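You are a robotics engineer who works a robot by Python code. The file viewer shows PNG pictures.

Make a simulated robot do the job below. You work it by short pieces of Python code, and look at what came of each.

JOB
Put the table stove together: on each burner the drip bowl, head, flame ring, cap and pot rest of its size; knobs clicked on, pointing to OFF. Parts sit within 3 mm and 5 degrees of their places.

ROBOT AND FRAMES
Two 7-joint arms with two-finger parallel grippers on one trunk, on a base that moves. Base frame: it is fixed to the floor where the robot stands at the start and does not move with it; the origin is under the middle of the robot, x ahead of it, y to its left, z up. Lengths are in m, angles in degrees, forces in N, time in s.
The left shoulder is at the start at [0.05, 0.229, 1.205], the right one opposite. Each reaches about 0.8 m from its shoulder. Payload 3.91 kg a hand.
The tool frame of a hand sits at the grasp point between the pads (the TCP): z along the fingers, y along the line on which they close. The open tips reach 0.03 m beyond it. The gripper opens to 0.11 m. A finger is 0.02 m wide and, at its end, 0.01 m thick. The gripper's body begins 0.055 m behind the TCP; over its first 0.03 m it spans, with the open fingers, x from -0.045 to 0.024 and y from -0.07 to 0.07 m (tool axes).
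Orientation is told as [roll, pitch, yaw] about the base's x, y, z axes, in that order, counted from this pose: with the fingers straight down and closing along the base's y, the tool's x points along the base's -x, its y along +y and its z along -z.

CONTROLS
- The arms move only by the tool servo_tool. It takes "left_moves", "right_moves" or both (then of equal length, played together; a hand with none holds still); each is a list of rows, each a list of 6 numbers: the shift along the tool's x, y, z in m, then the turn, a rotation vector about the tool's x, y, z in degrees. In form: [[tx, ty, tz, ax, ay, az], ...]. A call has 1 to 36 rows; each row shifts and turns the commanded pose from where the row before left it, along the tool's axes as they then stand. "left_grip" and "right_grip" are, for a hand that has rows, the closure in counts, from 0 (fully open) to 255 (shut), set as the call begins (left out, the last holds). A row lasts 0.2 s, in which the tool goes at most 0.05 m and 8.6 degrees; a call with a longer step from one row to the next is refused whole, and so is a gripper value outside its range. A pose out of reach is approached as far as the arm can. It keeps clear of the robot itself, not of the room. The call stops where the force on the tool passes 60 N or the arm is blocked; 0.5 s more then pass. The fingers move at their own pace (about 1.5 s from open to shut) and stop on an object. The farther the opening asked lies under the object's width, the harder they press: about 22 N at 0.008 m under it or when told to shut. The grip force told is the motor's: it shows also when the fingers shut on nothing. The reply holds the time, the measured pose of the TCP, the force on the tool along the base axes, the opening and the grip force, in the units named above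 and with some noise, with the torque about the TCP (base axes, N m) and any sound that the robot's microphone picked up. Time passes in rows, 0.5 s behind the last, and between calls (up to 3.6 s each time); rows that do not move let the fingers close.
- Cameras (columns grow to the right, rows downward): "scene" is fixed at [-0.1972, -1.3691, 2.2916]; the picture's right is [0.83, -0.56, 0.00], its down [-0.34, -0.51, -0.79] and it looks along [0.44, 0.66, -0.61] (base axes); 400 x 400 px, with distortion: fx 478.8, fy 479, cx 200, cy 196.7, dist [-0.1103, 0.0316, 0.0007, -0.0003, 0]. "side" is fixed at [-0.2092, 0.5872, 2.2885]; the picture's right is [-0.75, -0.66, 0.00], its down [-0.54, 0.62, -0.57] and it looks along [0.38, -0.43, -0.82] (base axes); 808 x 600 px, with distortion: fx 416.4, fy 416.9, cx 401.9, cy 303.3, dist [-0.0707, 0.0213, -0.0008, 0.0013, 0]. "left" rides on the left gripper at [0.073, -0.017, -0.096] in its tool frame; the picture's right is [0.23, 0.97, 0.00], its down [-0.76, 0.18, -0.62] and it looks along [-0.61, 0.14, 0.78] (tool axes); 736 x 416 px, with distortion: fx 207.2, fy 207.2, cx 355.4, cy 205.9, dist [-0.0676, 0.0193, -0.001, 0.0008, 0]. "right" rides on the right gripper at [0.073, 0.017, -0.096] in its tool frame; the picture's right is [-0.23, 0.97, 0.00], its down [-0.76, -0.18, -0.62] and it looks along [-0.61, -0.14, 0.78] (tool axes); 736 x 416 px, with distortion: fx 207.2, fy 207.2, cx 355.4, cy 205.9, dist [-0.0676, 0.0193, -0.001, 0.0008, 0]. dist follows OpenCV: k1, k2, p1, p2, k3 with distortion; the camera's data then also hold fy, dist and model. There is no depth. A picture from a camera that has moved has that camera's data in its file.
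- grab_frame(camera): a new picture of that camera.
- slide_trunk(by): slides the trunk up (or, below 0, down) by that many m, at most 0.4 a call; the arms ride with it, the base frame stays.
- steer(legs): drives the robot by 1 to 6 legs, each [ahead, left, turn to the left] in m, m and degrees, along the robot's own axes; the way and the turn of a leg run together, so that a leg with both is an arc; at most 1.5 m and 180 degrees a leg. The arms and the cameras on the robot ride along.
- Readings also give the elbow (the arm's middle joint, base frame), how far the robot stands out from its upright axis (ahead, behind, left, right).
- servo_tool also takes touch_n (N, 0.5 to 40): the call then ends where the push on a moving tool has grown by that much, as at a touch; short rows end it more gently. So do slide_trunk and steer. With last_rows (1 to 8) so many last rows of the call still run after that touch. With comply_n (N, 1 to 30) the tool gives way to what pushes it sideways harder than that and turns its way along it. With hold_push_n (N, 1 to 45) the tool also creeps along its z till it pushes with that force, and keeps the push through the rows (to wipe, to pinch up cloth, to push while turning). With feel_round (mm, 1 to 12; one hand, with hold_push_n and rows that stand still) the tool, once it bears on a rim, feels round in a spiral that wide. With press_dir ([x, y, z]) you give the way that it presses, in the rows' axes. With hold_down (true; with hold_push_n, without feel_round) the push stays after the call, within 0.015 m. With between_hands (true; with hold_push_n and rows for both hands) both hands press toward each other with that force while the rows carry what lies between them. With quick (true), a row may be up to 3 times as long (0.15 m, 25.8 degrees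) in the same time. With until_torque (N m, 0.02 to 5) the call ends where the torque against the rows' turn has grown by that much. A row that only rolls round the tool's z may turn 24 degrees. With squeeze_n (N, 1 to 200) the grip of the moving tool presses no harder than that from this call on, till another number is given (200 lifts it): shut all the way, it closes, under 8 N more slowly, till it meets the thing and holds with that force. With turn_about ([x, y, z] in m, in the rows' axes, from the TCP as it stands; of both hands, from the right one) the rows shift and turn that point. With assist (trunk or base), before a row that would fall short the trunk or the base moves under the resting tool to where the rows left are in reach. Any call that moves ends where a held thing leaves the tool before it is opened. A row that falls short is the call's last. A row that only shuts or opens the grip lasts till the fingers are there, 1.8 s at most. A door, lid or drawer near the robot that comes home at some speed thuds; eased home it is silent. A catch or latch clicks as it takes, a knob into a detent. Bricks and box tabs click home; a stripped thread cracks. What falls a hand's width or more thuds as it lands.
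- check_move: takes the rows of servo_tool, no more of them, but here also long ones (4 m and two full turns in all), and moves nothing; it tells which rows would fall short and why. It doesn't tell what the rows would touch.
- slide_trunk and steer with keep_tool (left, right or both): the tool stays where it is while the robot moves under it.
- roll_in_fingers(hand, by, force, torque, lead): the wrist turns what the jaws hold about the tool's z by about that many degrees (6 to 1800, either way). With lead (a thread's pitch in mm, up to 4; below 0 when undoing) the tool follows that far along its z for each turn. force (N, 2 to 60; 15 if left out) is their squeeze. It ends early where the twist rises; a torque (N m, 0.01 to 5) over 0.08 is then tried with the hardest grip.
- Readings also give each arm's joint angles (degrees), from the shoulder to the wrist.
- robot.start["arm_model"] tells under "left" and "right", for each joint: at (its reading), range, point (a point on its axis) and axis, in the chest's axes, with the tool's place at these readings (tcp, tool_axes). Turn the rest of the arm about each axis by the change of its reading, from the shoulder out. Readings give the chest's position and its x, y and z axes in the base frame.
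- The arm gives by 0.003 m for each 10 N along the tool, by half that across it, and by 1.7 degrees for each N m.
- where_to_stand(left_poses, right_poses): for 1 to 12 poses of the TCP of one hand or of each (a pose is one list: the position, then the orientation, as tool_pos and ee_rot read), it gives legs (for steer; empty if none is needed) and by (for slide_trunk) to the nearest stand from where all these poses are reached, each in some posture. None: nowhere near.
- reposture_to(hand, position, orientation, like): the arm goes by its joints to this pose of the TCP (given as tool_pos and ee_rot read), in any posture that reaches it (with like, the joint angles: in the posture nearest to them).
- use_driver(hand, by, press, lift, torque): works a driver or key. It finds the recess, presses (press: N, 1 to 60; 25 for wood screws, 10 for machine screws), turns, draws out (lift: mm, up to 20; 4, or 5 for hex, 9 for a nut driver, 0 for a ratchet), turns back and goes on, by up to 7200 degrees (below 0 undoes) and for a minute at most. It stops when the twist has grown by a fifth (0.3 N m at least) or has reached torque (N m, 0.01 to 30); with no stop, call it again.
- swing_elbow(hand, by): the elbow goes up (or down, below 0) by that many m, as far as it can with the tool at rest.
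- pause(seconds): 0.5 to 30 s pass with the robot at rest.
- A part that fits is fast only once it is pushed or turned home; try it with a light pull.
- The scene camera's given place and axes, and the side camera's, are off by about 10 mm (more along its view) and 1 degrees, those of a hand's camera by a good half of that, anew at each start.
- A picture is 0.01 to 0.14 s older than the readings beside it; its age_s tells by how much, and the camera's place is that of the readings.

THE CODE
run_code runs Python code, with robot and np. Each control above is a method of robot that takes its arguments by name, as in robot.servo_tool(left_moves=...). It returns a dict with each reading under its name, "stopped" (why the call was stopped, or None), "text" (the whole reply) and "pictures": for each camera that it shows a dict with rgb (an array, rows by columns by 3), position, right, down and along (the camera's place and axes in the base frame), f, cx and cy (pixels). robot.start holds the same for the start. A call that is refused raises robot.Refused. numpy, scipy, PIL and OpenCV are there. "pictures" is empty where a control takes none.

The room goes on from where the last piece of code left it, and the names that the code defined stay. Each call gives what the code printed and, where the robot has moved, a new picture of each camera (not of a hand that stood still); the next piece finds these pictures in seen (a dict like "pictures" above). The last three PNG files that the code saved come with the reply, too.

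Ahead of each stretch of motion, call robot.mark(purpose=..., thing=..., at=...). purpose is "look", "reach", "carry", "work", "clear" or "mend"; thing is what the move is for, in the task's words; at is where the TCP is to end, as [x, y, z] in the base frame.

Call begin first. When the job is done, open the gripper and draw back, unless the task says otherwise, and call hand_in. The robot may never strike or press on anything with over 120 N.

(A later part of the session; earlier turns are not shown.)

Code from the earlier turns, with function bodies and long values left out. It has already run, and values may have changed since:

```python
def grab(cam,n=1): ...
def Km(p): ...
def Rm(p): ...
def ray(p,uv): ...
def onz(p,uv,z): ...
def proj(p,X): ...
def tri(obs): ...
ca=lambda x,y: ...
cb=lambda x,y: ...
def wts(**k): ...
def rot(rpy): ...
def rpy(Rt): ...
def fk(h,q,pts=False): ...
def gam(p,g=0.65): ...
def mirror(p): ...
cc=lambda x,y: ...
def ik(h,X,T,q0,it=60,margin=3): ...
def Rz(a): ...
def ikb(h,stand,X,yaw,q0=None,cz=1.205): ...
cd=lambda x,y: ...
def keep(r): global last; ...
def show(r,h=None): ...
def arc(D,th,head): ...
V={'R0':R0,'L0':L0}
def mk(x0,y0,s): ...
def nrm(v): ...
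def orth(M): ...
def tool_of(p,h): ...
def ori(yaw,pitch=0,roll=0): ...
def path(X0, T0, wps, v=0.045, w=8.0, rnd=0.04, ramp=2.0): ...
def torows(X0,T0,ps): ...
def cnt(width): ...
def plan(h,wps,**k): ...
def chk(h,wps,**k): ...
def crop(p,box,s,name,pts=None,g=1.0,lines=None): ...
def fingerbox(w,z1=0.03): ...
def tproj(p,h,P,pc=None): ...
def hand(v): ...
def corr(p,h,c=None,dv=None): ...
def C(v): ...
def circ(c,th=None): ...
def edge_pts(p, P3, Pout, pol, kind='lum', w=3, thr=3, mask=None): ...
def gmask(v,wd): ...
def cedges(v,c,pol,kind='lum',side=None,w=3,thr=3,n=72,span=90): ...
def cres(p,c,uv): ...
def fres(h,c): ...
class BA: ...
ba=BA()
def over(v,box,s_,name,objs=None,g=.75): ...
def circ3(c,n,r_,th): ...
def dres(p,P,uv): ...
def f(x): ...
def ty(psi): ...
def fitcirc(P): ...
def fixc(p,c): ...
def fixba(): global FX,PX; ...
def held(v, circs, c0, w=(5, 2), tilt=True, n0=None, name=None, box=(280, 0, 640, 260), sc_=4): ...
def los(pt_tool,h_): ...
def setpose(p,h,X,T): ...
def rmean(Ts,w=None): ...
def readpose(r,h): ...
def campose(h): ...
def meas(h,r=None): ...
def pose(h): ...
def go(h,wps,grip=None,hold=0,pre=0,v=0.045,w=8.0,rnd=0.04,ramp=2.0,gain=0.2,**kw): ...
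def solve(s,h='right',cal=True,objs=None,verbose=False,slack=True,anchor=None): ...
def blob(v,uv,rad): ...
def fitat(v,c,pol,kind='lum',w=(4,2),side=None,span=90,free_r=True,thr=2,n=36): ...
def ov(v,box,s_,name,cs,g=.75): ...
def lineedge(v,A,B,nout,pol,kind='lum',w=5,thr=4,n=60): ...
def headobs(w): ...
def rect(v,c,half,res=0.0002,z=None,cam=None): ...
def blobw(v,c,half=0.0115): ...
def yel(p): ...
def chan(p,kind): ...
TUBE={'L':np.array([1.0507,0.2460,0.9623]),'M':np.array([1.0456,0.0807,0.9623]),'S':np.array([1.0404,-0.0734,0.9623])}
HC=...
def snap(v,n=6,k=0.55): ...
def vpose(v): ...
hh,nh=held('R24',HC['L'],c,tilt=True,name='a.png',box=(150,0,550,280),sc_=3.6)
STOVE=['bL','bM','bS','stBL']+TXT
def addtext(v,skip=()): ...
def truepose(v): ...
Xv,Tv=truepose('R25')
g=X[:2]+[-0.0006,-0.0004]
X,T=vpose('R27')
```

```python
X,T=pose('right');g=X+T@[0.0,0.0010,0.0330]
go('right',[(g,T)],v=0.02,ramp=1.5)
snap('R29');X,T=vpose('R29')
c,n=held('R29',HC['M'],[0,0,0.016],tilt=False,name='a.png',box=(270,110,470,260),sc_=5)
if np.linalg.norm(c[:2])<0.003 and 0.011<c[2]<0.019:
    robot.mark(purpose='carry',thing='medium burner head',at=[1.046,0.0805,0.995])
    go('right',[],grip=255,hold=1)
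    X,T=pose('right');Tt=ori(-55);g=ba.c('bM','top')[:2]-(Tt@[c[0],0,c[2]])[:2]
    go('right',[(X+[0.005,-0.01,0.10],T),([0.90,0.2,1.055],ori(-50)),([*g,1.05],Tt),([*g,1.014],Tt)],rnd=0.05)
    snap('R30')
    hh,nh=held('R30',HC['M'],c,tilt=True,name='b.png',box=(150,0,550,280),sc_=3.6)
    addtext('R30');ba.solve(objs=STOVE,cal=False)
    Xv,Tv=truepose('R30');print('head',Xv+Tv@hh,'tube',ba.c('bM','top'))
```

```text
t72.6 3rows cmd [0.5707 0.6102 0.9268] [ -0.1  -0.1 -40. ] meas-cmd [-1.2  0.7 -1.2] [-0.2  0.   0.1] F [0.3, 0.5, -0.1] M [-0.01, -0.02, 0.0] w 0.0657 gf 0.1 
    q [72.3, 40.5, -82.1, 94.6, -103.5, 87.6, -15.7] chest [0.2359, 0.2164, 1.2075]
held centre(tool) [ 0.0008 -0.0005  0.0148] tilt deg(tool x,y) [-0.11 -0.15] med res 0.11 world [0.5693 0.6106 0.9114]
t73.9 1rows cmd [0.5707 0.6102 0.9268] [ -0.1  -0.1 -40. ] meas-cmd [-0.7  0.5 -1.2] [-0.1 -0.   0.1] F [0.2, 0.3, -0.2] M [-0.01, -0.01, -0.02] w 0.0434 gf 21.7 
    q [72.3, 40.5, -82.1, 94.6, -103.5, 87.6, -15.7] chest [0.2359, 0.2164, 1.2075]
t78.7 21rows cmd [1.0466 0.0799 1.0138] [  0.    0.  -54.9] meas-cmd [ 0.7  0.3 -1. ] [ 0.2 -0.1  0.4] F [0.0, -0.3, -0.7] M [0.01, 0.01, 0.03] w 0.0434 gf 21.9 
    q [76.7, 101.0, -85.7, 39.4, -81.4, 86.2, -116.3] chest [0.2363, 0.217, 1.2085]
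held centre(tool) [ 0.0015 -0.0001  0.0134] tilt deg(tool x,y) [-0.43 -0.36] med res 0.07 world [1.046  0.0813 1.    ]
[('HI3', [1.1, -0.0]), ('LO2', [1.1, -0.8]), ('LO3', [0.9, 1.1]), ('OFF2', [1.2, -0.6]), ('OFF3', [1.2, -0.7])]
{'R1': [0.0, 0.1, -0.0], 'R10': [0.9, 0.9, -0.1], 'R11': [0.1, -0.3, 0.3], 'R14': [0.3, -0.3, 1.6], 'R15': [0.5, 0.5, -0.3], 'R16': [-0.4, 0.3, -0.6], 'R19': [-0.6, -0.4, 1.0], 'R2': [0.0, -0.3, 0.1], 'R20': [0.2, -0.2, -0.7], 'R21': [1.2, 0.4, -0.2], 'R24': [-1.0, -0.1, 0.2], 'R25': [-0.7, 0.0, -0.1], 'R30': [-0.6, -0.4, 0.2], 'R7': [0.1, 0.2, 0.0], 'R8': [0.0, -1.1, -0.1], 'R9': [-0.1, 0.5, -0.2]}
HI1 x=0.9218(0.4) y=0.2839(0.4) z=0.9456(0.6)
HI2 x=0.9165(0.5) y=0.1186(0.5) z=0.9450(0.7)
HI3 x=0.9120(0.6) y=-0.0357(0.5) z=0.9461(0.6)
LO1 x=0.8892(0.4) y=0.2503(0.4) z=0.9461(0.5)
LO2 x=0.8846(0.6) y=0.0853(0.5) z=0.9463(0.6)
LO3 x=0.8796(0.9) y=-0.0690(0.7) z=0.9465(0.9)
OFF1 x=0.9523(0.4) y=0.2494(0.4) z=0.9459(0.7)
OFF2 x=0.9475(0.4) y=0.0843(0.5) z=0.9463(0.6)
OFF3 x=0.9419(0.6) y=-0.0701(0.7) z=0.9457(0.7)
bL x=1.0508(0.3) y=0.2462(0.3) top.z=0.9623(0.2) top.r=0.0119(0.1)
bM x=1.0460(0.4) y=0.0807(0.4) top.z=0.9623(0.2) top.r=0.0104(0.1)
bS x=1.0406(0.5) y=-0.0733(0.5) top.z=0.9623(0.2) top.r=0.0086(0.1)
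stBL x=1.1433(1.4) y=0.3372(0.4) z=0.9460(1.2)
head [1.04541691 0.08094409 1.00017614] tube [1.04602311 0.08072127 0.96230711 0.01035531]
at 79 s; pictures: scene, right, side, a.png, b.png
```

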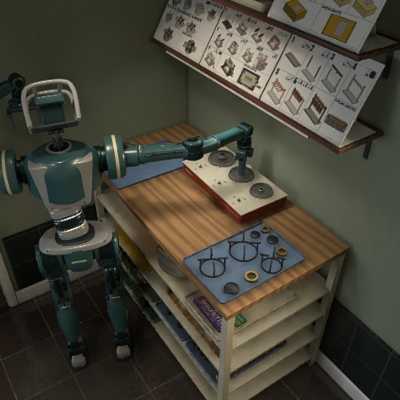

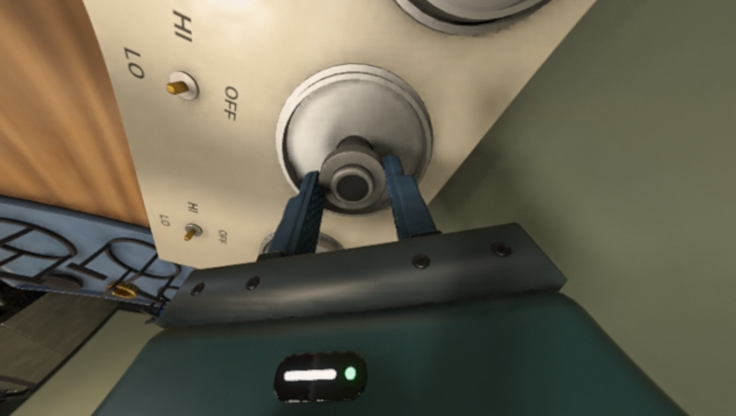

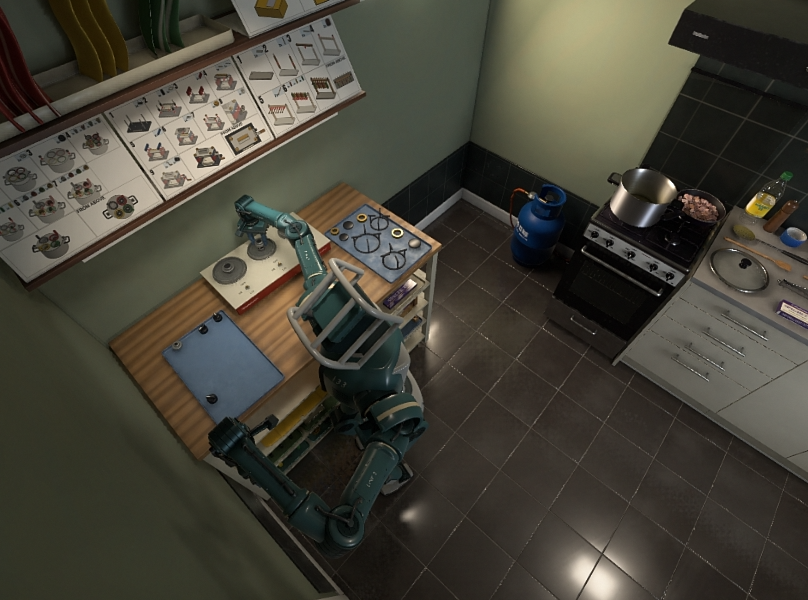

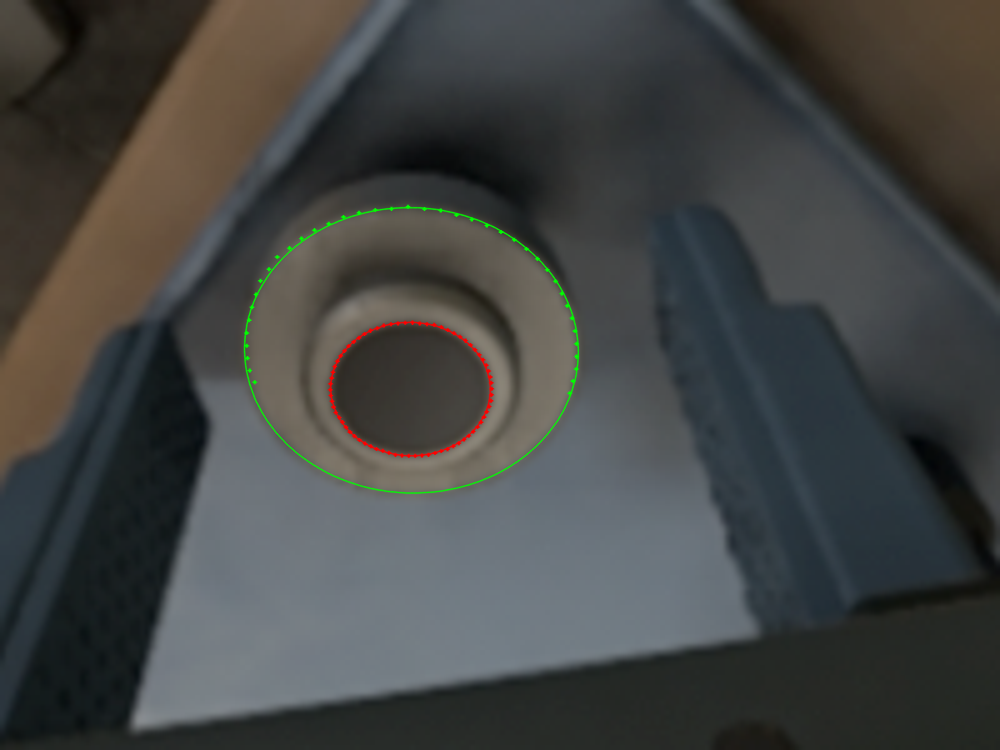

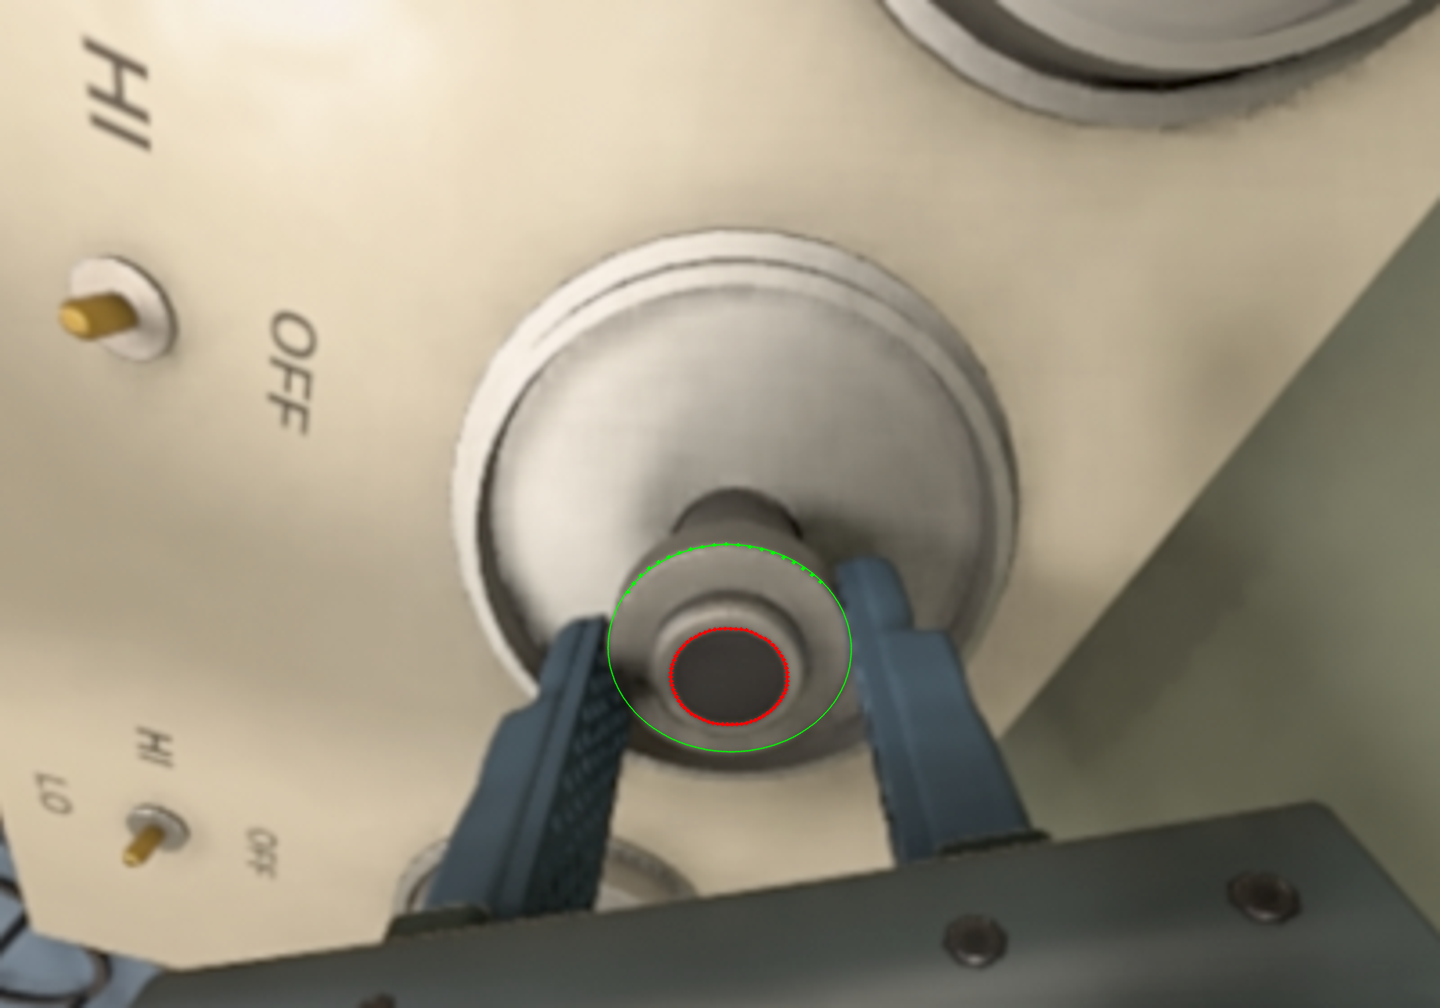

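```python
X,T=pose('right');g=X[:2]+[0.0001,-0.0003]
go('right',[([*g,1.009],T),([*g,0.987],T)],v=0.004,ramp=0,rnd=0.002,touch_n=6)
snap('R31');h2,n2=held('R31',HC['M'],hh,tilt=True)
```

```text
t80.7 7rows cmd [1.0467 0.0796 0.9944] [  0.    0.  -54.9] meas-cmd [ 0.7  0.5 -0. ] [ 0.1 -0.1  0.2] F [0.4, 0.8, 0.2] M [0.02, -0.03, 0.0] w 0.0433 gf 21.9 
    q [76.3, 100.1, -91.2, 38.5, -76.7, 82.7, -117.0] chest [0.236, 0.2171, 1.2084]
    ["stopped in row 7 (right hand): the force on the tool changed by as much as was asked; the commanded pose now lies on the row's line, as far along as the tool got"]
held centre(tool) [ 0.0016 -0.      0.0132] tilt deg(tool x,y) [-0.39  0.13] med res 0.06 world [1.0462 0.0812 0.9812]
at 81 s; pictures: scene, right, side
```

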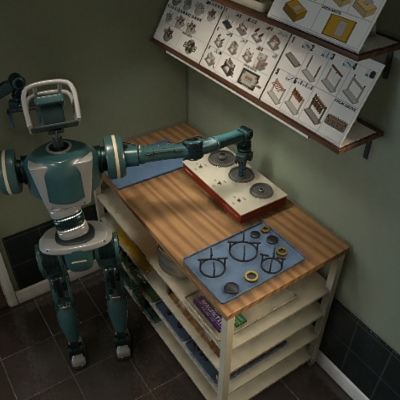

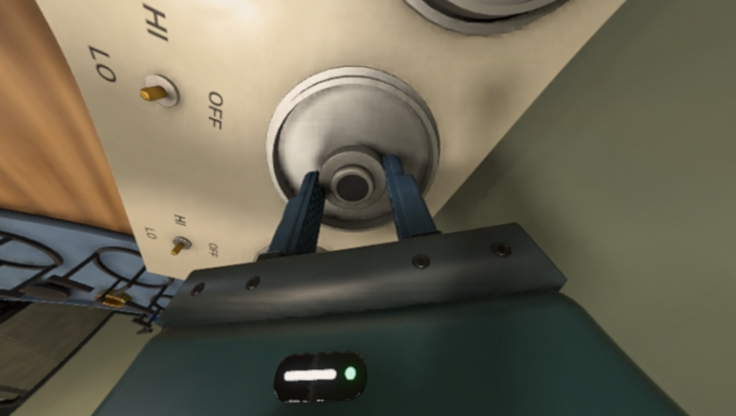

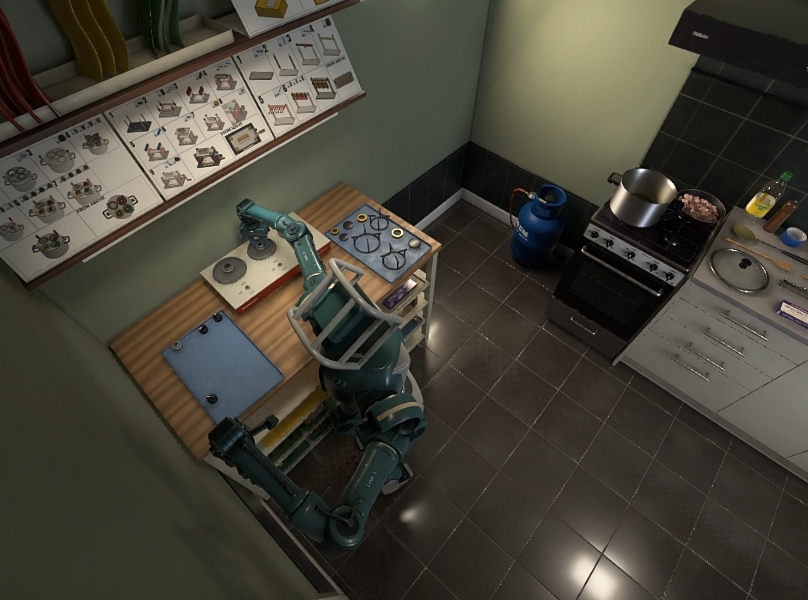

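```python
X,T=pose('right')
robot.mark(purpose='clear',thing='medium burner head',at=list(X+[0,0,0.055]))
go('right',[(X+[0,0,0.055],T)],grip=cnt(0.058),pre=2,ramp=1.5)
snap('R32')
X,T=vpose('R32');held('R32',HC['M'],T.T@(np.array([1.046,0.0807,0.980])-X),tilt=True)
Tg=ori(5,-16);mid=np.array([0.9418,0.5901,0.8985]);Xg=mid-Tg@[0,0,0.0255]
Tp=ori(-45,-16);midp=np.array([1.0406,-0.0733,0.968]);Xp=midp-Tp@[0,0,0.0255]
def chk(h,wps):
    X,T=pose(h);ps=[]
    for a,t in wps: T=T if t is None else t;ps.append((np.array(a,float),T))
    try: return robot.check_move(**{h+'_moves':torows(*pose(h),ps)})['text']
    except robot.Refused as e: return 'REF '+str(e)
print(chk('right',[([0.92,0.5,1.04],Tg),(Xg+[0,0,.04],Tg),(Xg,Tg),(Xg+[-0.01,-0.01,.09],Tg),([0.96,0.2,1.06],ori(-25,-16)),(Xp+[0,0,.06],Tp),(Xp,Tp)]))
```

```text
t82.5 5rows cmd [1.0468 0.0798 1.0493] [  0.1   0.  -54.9] meas-cmd [ 0.7  0.8 -0.5] [ 0.1 -0.   0.2] F [-0.3, 0.0, -0.1] M [0.01, -0.04, -0.01] w 0.0582 gf 0.1 
    q [73.9, 100.8, -73.9, 38.1, -88.2, 92.4, -116.7] chest [0.2362, 0.217, 1.2085]
held centre(tool) [ 0.0024 -0.0007  0.0688] tilt deg(tool x,y) [1.07 0.54] med res 0.06 world [1.0452 0.0818 0.9803]
every row is in reach
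at 82 s; pictures: scene, right, side
```

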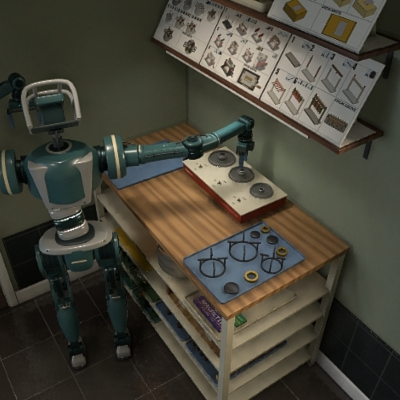

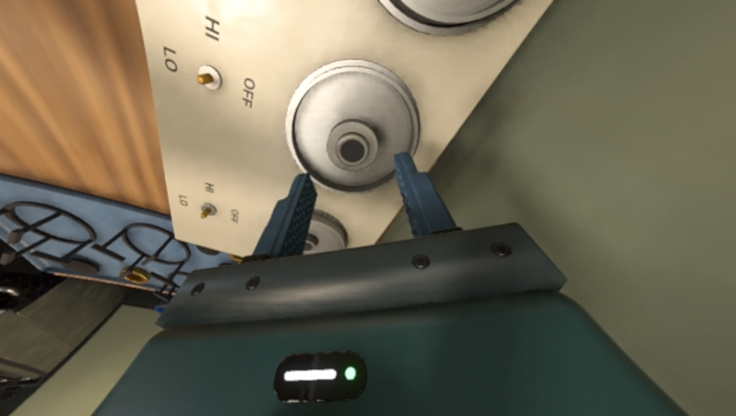

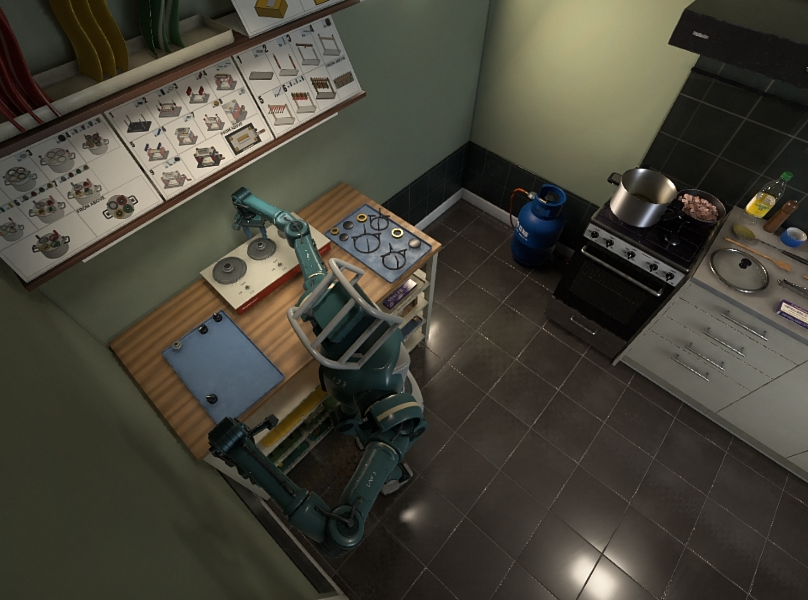

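```python
robot.mark(purpose='reach',thing='small burner head',at=list(Xg))
go('right',[([0.92,0.50,1.03],ori(0,-15)),(Xg+[-0.005,0,0.036],Tg)],rnd=0.08)
snap('R33');X,T=vpose('R33')
HC['S']=[(0,.0068,1,'lum',None),(-.0066,.0186,-1,'r',('near',90))]
c,n=held('R33',HC['S'],T.T@(np.array([0.9418,0.5901,0.910])-X),tilt=False,name='b.png',box=(230,40,560,260),sc_=4)
```

```text
t85.8 15rows cmd [0.9296 0.5896 0.9588] [ -0. -16.   5.] meas-cmd [-1.1  0.7 -1. ] [-0.1  0.2  0. ] F [0.1, -0.7, 0.7] M [0.01, -0.04, 0.02] w 0.0582 gf 0.1 
    q [75.4, 49.4, -74.9, 47.8, -114.0, 79.7, -115.0] chest [0.2364, 0.217, 1.2112]
held centre(tool) [-0.001  -0.      0.0486] tilt deg(tool x,y) [-15.66  -0.06] med res 0.14 world [0.9433 0.5911 0.9119]
at 86 s; pictures: scene, right, side, b.png
```

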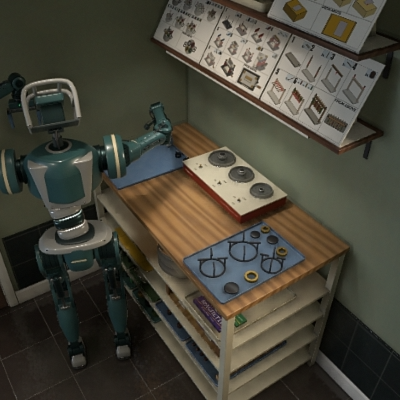

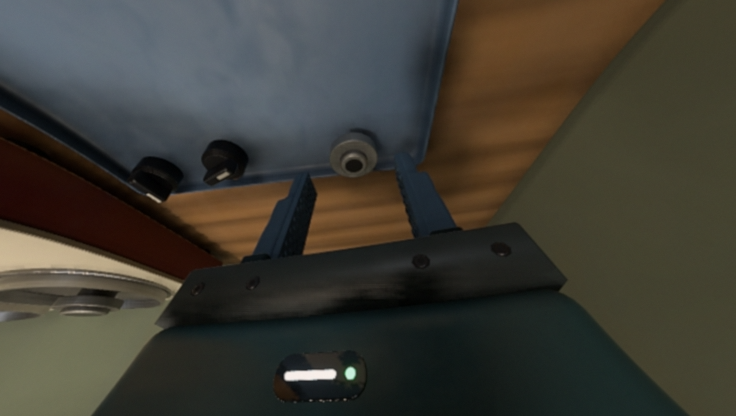

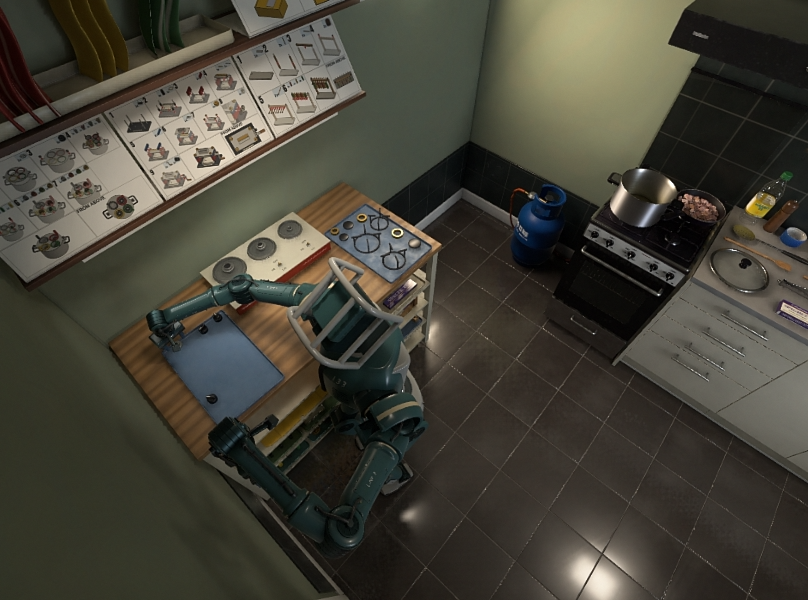

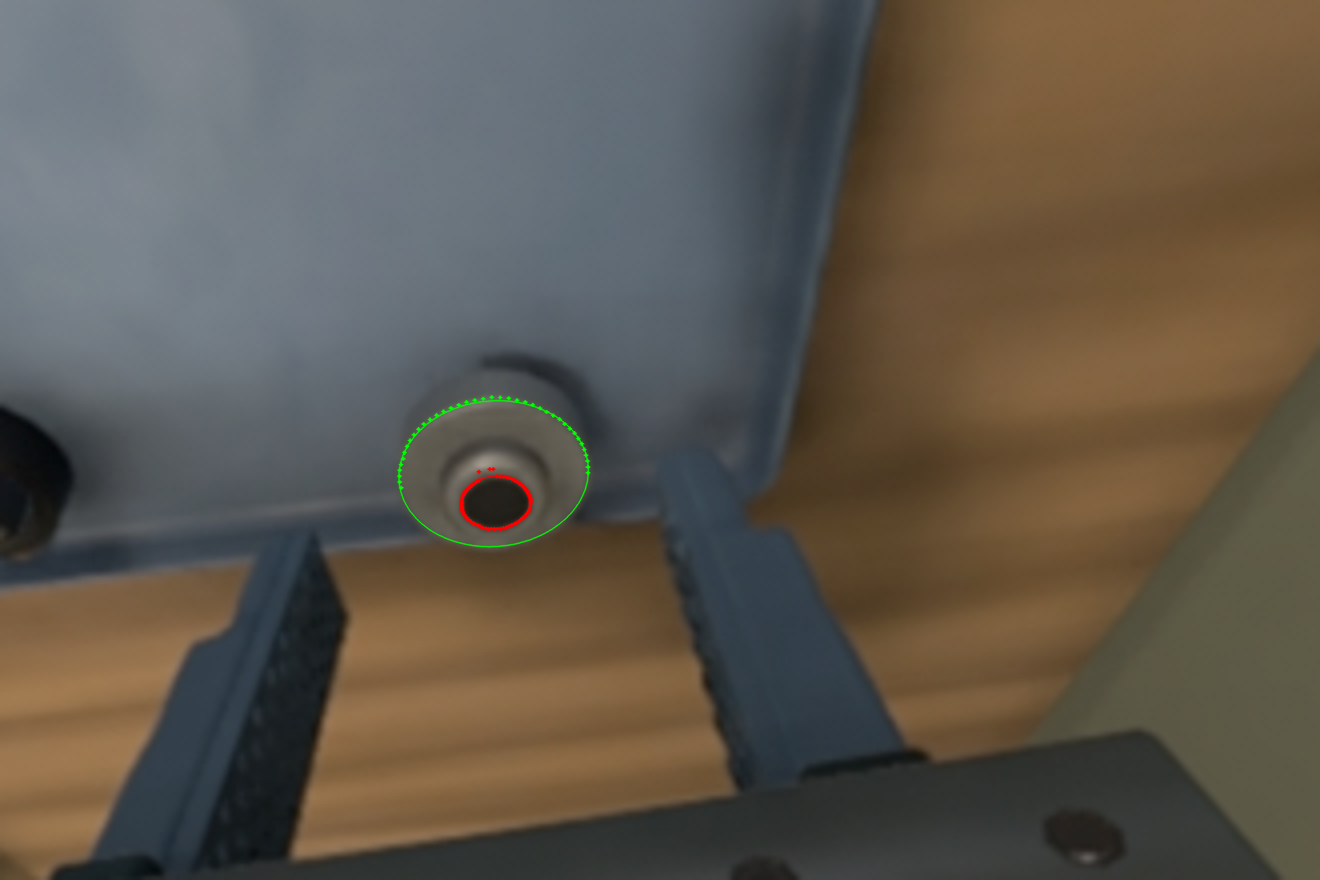

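```python
ba.par['hS.x'],ba.par['hS.y']=onz(C('R33'),proj(C('R33'),[0.9433,0.5911,0.9119]),0.910)[:2]
ba.obs('R33','hS','dark',1,'lum',w=1.5,n=30,thr=2);ba.obs('R33','hS','disc',-1,'r',w=2,n=48,thr=2,side='near',span=90)
ba.solve(objs=['hL','hS','hM','bowlS','bowlL','bowlM'],cal=False)
Xv,Tv=truepose('R33');hs=ba.c('hS','dark')
mid=hs[:3]-[0,0,0.0118];d=(mid-Tg@[0,0,0.0255])-Xv;X,T=pose('right');print(d,X+d)
go('right',[(X+d*[1,1,0.4],Tg),(X+d,Tg)],v=0.02,ramp=1.5)
snap('R34');X,T=vpose('R34')
HC['S']=[(0,hs[3],1,'lum',None),(ba.par['hS.disc.z']-hs[2],ba.par['hS.disc.r'],-1,'r',('near',90))]
c,n=held('R34',HC['S'],T.T@(hs[:3]-X),tilt=False,name='a.png',box=(270,110,470,260),sc_=6,w=(4,1.5));print(c-n*0.0118)
```

```text
{'R0': [-0.1, -0.1, -0.1], 'R1': [0.2, 0.1, -0.1], 'R17': [0.5, 0.1, 1.4], 'R18': [-0.0, 0.4, 1.2], 'R2': [1.2, -0.6, 0.2], 'R22': [-0.2, 0.4, -1.3], 'R3': [-0.2, 0.3, -0.1], 'R33': [-1.1, -1.0, -0.6], 'R4': [-0.1, -0.1, 0.7], 'R5': [0.2, -1.1, 0.0], 'R6': [-0.0, 1.1, -0.1]}
bowlL x=0.6356(0.5) y=0.4953(0.4) hole.z=0.8840(0.6) hole.r=0.0167(0.1) rim.z=0.8963(0.6) rim.r=0.0664(0.2)
bowlM x=0.8324(0.9) y=0.4666(0.4) hole.z=0.8844(0.7) hole.r=0.0152(0.1) rim.z=0.8966(0.7) rim.r=0.0588(0.2)
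bowlS x=0.7653(0.9) y=0.5997(0.7) hole.z=0.8857(0.8) hole.r=0.0133(0.1) rim.z=0.8978(0.7) rim.r=0.0497(0.2)
hL x=0.8802(0.7) y=0.6045(0.5) dark.z=0.9097(0.7) dark.r=0.0139(0.1) disc.z=0.9025(0.7) disc.r=0.0256(0.1)
hM x=0.5710(0.5) y=0.6095(0.4) dark.z=0.9106(0.7) dark.r=0.0101(0.1) disc.z=0.9042(0.7) disc.r=0.0218(0.1)
hS x=0.9433(1.1) y=0.5900(0.5) dark.z=0.9102(0.7) dark.r=0.0068(0.1) disc.z=0.9031(0.8) disc.r=0.0188(0.1)
[ 0.00828249  0.00044722 -0.03487346] [0.93786232 0.59006899 0.92393939]
t87.1 4rows cmd [0.9383 0.5902 0.9236] [ -0. -16.   5.] meas-cmd [ 2.   0.4 -1.9] [-0.2  0.2 -0. ] F [0.9, 0.3, -0.4] M [0.01, 0.0, -0.02] w 0.0582 gf 0.0 
    q [72.7, 46.1, -75.0, 40.1, -113.5, 74.6, -118.2] chest [0.2364, 0.2169, 1.2112]
held centre(tool) [-0.0007  0.0001  0.0121] tilt deg(tool x,y) [-15.67  -0.09] med res 0.08 world [0.9431 0.5907 0.9112]
[2.55250611e-03 6.92634157e-05 2.34886255e-02]
at 87 s; pictures: scene, right, side, a.png
```

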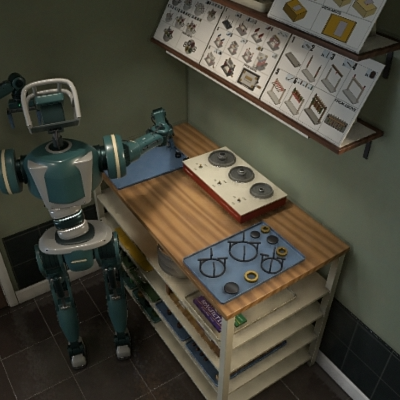

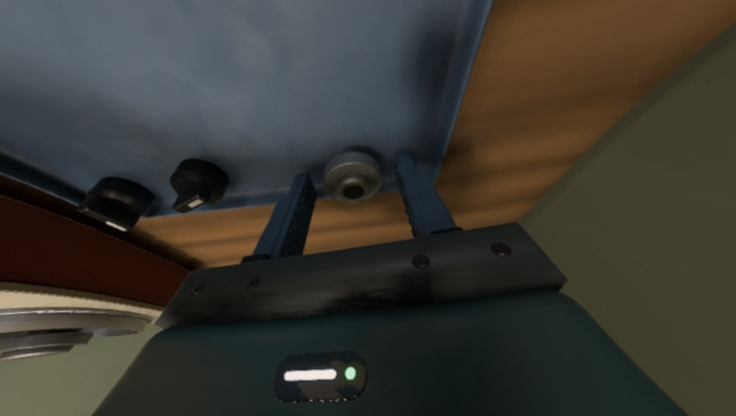

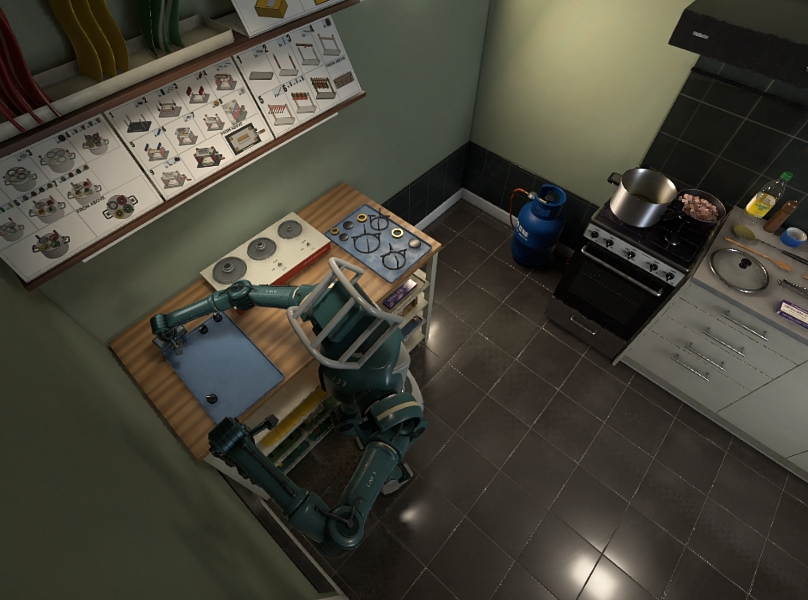

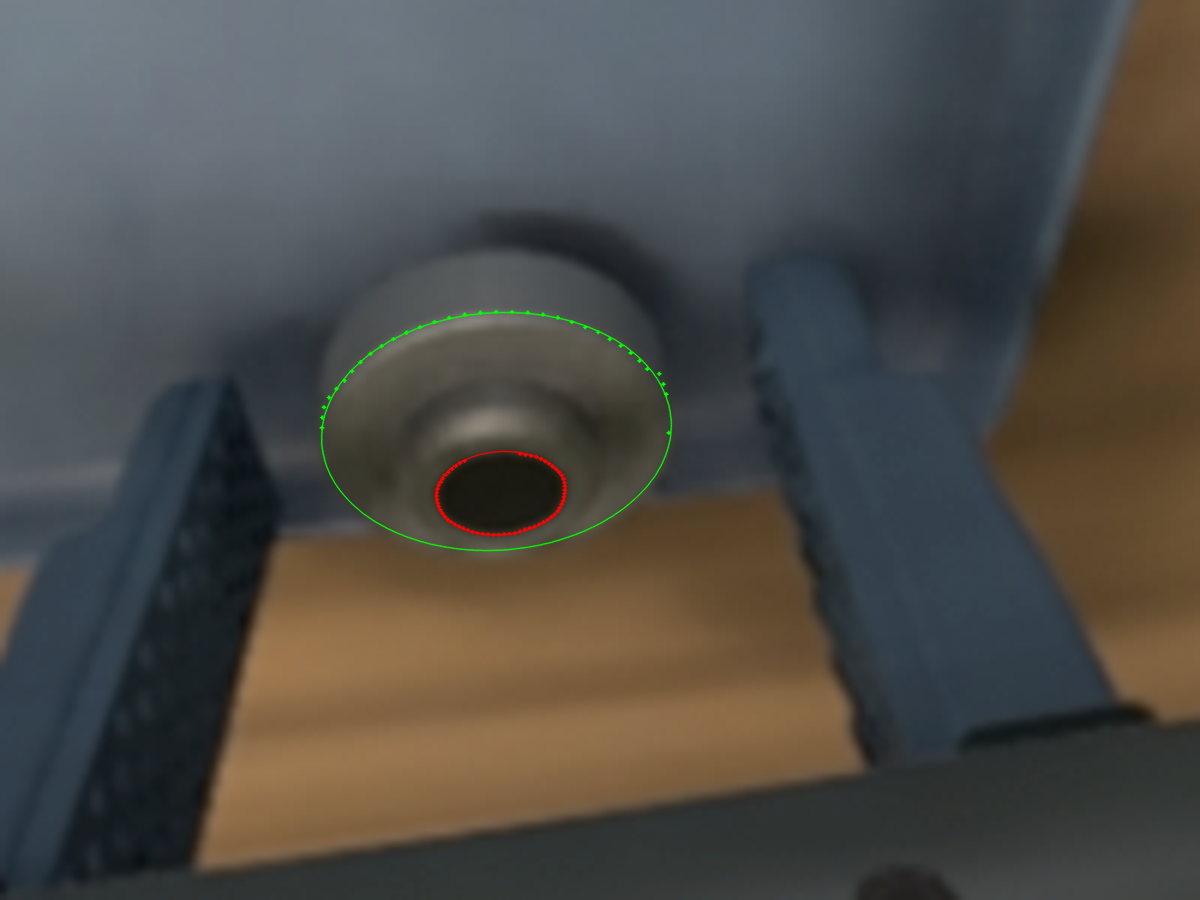

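```python
robot.mark(purpose='carry',thing='small burner head',at=list(Xp))
go('right',[],grip=255,hold=1)
snap('R35');c,n=held('R35',HC['S'],c,tilt=False,w=(3,1.5))
X,T=pose('right');tb=ba.c('bS','top');Xq=np.array([tb[0],tb[1],1.0005])-Tp@c
go('right',[(X+[-0.015,-0.015,0.10],T),([0.96,0.2,1.06],ori(-25,-16)),(Xq+[0,0,0.035],Tp),(Xq,Tp)],rnd=0.05)
snap('R36')
hh,nh=held('R36',HC['S'],c,tilt=True,name='b.png',box=(150,0,550,280),sc_=3.6,w=(3,1.5))
addtext('R36');ba.solve(objs=STOVE,cal=False)
Xv,Tv=truepose('R36');print('head',Xv+Tv@hh,Tv@nh,'tube',ba.c('bS','top'))
```

```text
t87.8 1rows cmd [0.9383 0.5902 0.9236] [ -0. -16.   5.] meas-cmd [ 1.7  0.4 -1.5] [-0.1  0.1 -0. ] F [-0.1, 0.6, 1.0] M [0.0, -0.03, -0.03] w 0.0362 gf 22.3 
    q [72.7, 46.0, -75.0, 40.1, -113.5, 74.6, -118.2] chest [0.2364, 0.217, 1.2111]
held centre(tool) [-0.0005 -0.0005  0.0122] tilt deg(tool x,y) [-15.68  -0.09] med res 0.09 world [0.943  0.5902 0.9112]
t92.2 20rows cmd [ 1.0383 -0.0705  1.0119] [ -0. -16. -45.] meas-cmd [ 0.3 -0.9 -0.8] [0.  0.1 0.1] F [0.7, -0.1, -1.4] M [0.06, -0.01, 0.0] w 0.0362 gf 22.1 
    q [83.8, 116.1, -94.2, 46.2, -93.0, 73.9, -132.5] chest [0.2361, 0.2163, 1.2052]
held centre(tool) [-0.0003 -0.0005  0.0121] tilt deg(tool x,y) [-15.23  -1.34] med res 0.09 world [ 1.0406 -0.0737  1.    ]
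[]
{'R1': [0.0, 0.1, -0.0], 'R10': [0.9, 0.9, -0.1], 'R11': [0.1, -0.3, 0.3], 'R14': [0.3, -0.3, 1.6], 'R15': [0.5, 0.5, -0.3], 'R16': [-0.4, 0.3, -0.6], 'R19': [-0.6, -0.4, 1.0], 'R2': [0.0, -0.3, 0.1], 'R20': [0.2, -0.2, -0.7], 'R21': [1.2, 0.4, -0.2], 'R24': [-1.0, -0.1, 0.2], 'R25': [-0.7, 0.0, -0.1], 'R30': [-0.6, -0.4, 0.2], 'R7': [0.1, 0.2, 0.0], 'R8': [0.0, -1.1, -0.1], 'R9': [-0.1, 0.5, -0.2]}
HI1 x=0.9218(0.4) y=0.2839(0.4) z=0.9456(0.6)
HI2 x=0.9165(0.5) y=0.1186(0.5) z=0.9450(0.7)
HI3 x=0.9120(0.6) y=-0.0357(0.5) z=0.9461(0.6)
LO1 x=0.8892(0.4) y=0.2503(0.4) z=0.9461(0.5)
LO2 x=0.8846(0.6) y=0.0853(0.5) z=0.9463(0.6)
LO3 x=0.8796(0.9) y=-0.0690(0.7) z=0.9465(0.9)
OFF1 x=0.9523(0.4) y=0.2494(0.4) z=0.9459(0.7)
OFF2 x=0.9475(0.4) y=0.0843(0.5) z=0.9463(0.6)
OFF3 x=0.9419(0.6) y=-0.0701(0.7) z=0.9457(0.7)
bL x=1.0508(0.3) y=0.2462(0.3) top.z=0.9623(0.2) top.r=0.0119(0.1)
bM x=1.0460(0.4) y=0.0807(0.4) top.z=0.9623(0.2) top.r=0.0104(0.1)
bS x=1.0406(0.5) y=-0.0733(0.5) top.z=0.9623(0.2) top.r=0.0086(0.1)
stBL x=1.1433(1.4) y=0.3372(0.4) z=0.9460(1.2)
Traceback (most recent call last):
  File "code58", line 10, in <module>
    Xv,Tv=truepose('R36');print('head',Xv+Tv@hh,Tv@nh,'tube',ba.c('bS','top'))
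          ~~~~~~~~^^^^^^^
  File "code49", line 19, in truepose
    X,T=vpose(v);d=ba.D[v];return X+d[:3],Rot.from_rotvec(d[3:]).as_matrix()@T
                   ~~~~^^^
KeyError: 'R36'
at 92 s; pictures: scene, right, side, b.png
```

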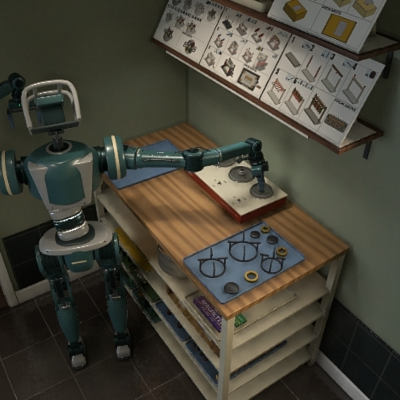

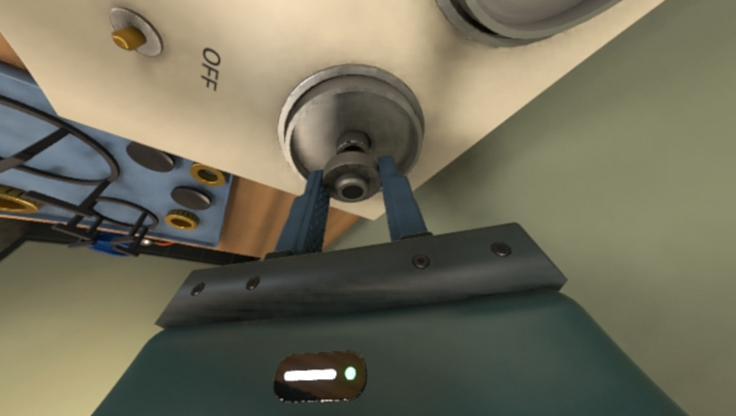

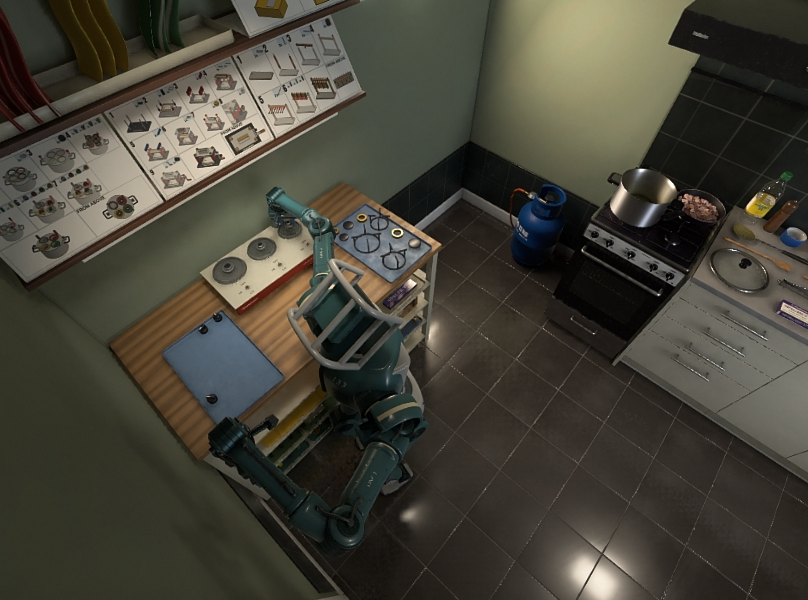

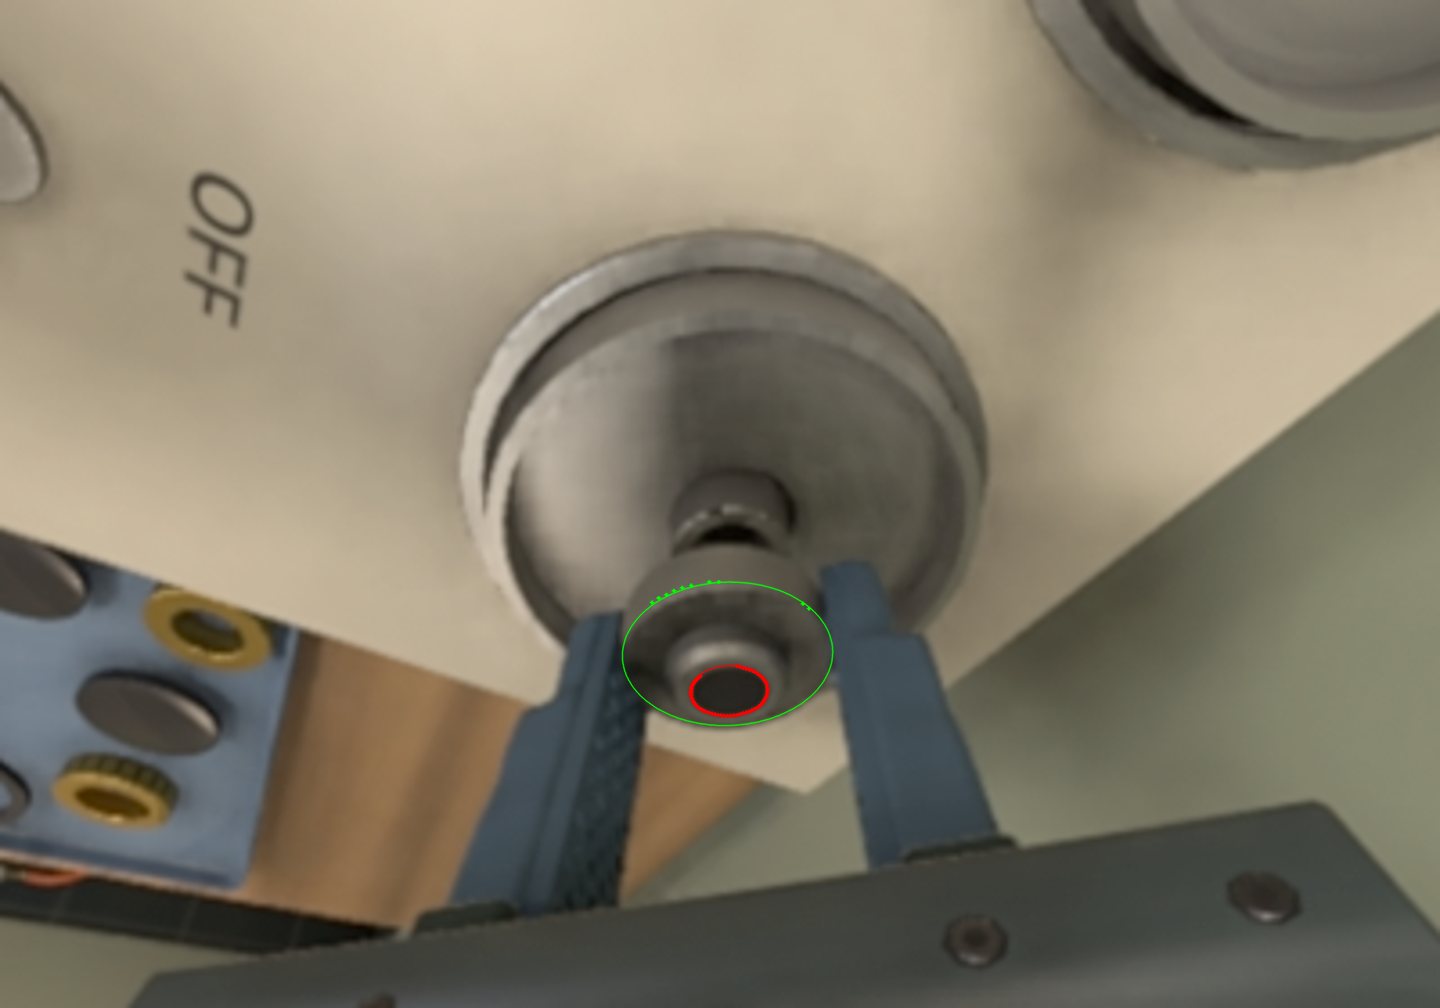

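```python
p=C('R36');uv=blobw('R36',ba.p('OFF3'),0.0135);print(uv,proj(p,ba.p('OFF3')),onz(p,uv,0.946))
tb=ba.c('bS','top')
crop(V['R36'],(100,0,500,240),3.6,'a.png',g=.8,lines=[proj(p,circ(tb)),proj(p,circ([*tb[:3],0.0118])),proj(p,circ([tb[0],tb[1],0.9465,0.0572])),proj(p,circ([*tb[:3],0.05]))],pts=[proj(p,ba.p('OFF3')),uv])
crop(V['R36'],(315,115,395,205),12,'b.png',g=.6,lines=[proj(p,circ(tb)),proj(p,circ([*tb[:3],0.0118]))])
```

```text
[210.82887471  68.55406251] [205.05837936  63.86134552] [ 0.9449798  -0.07107299  0.946     ]
at 92 s; pictures: a.png, b.png
```

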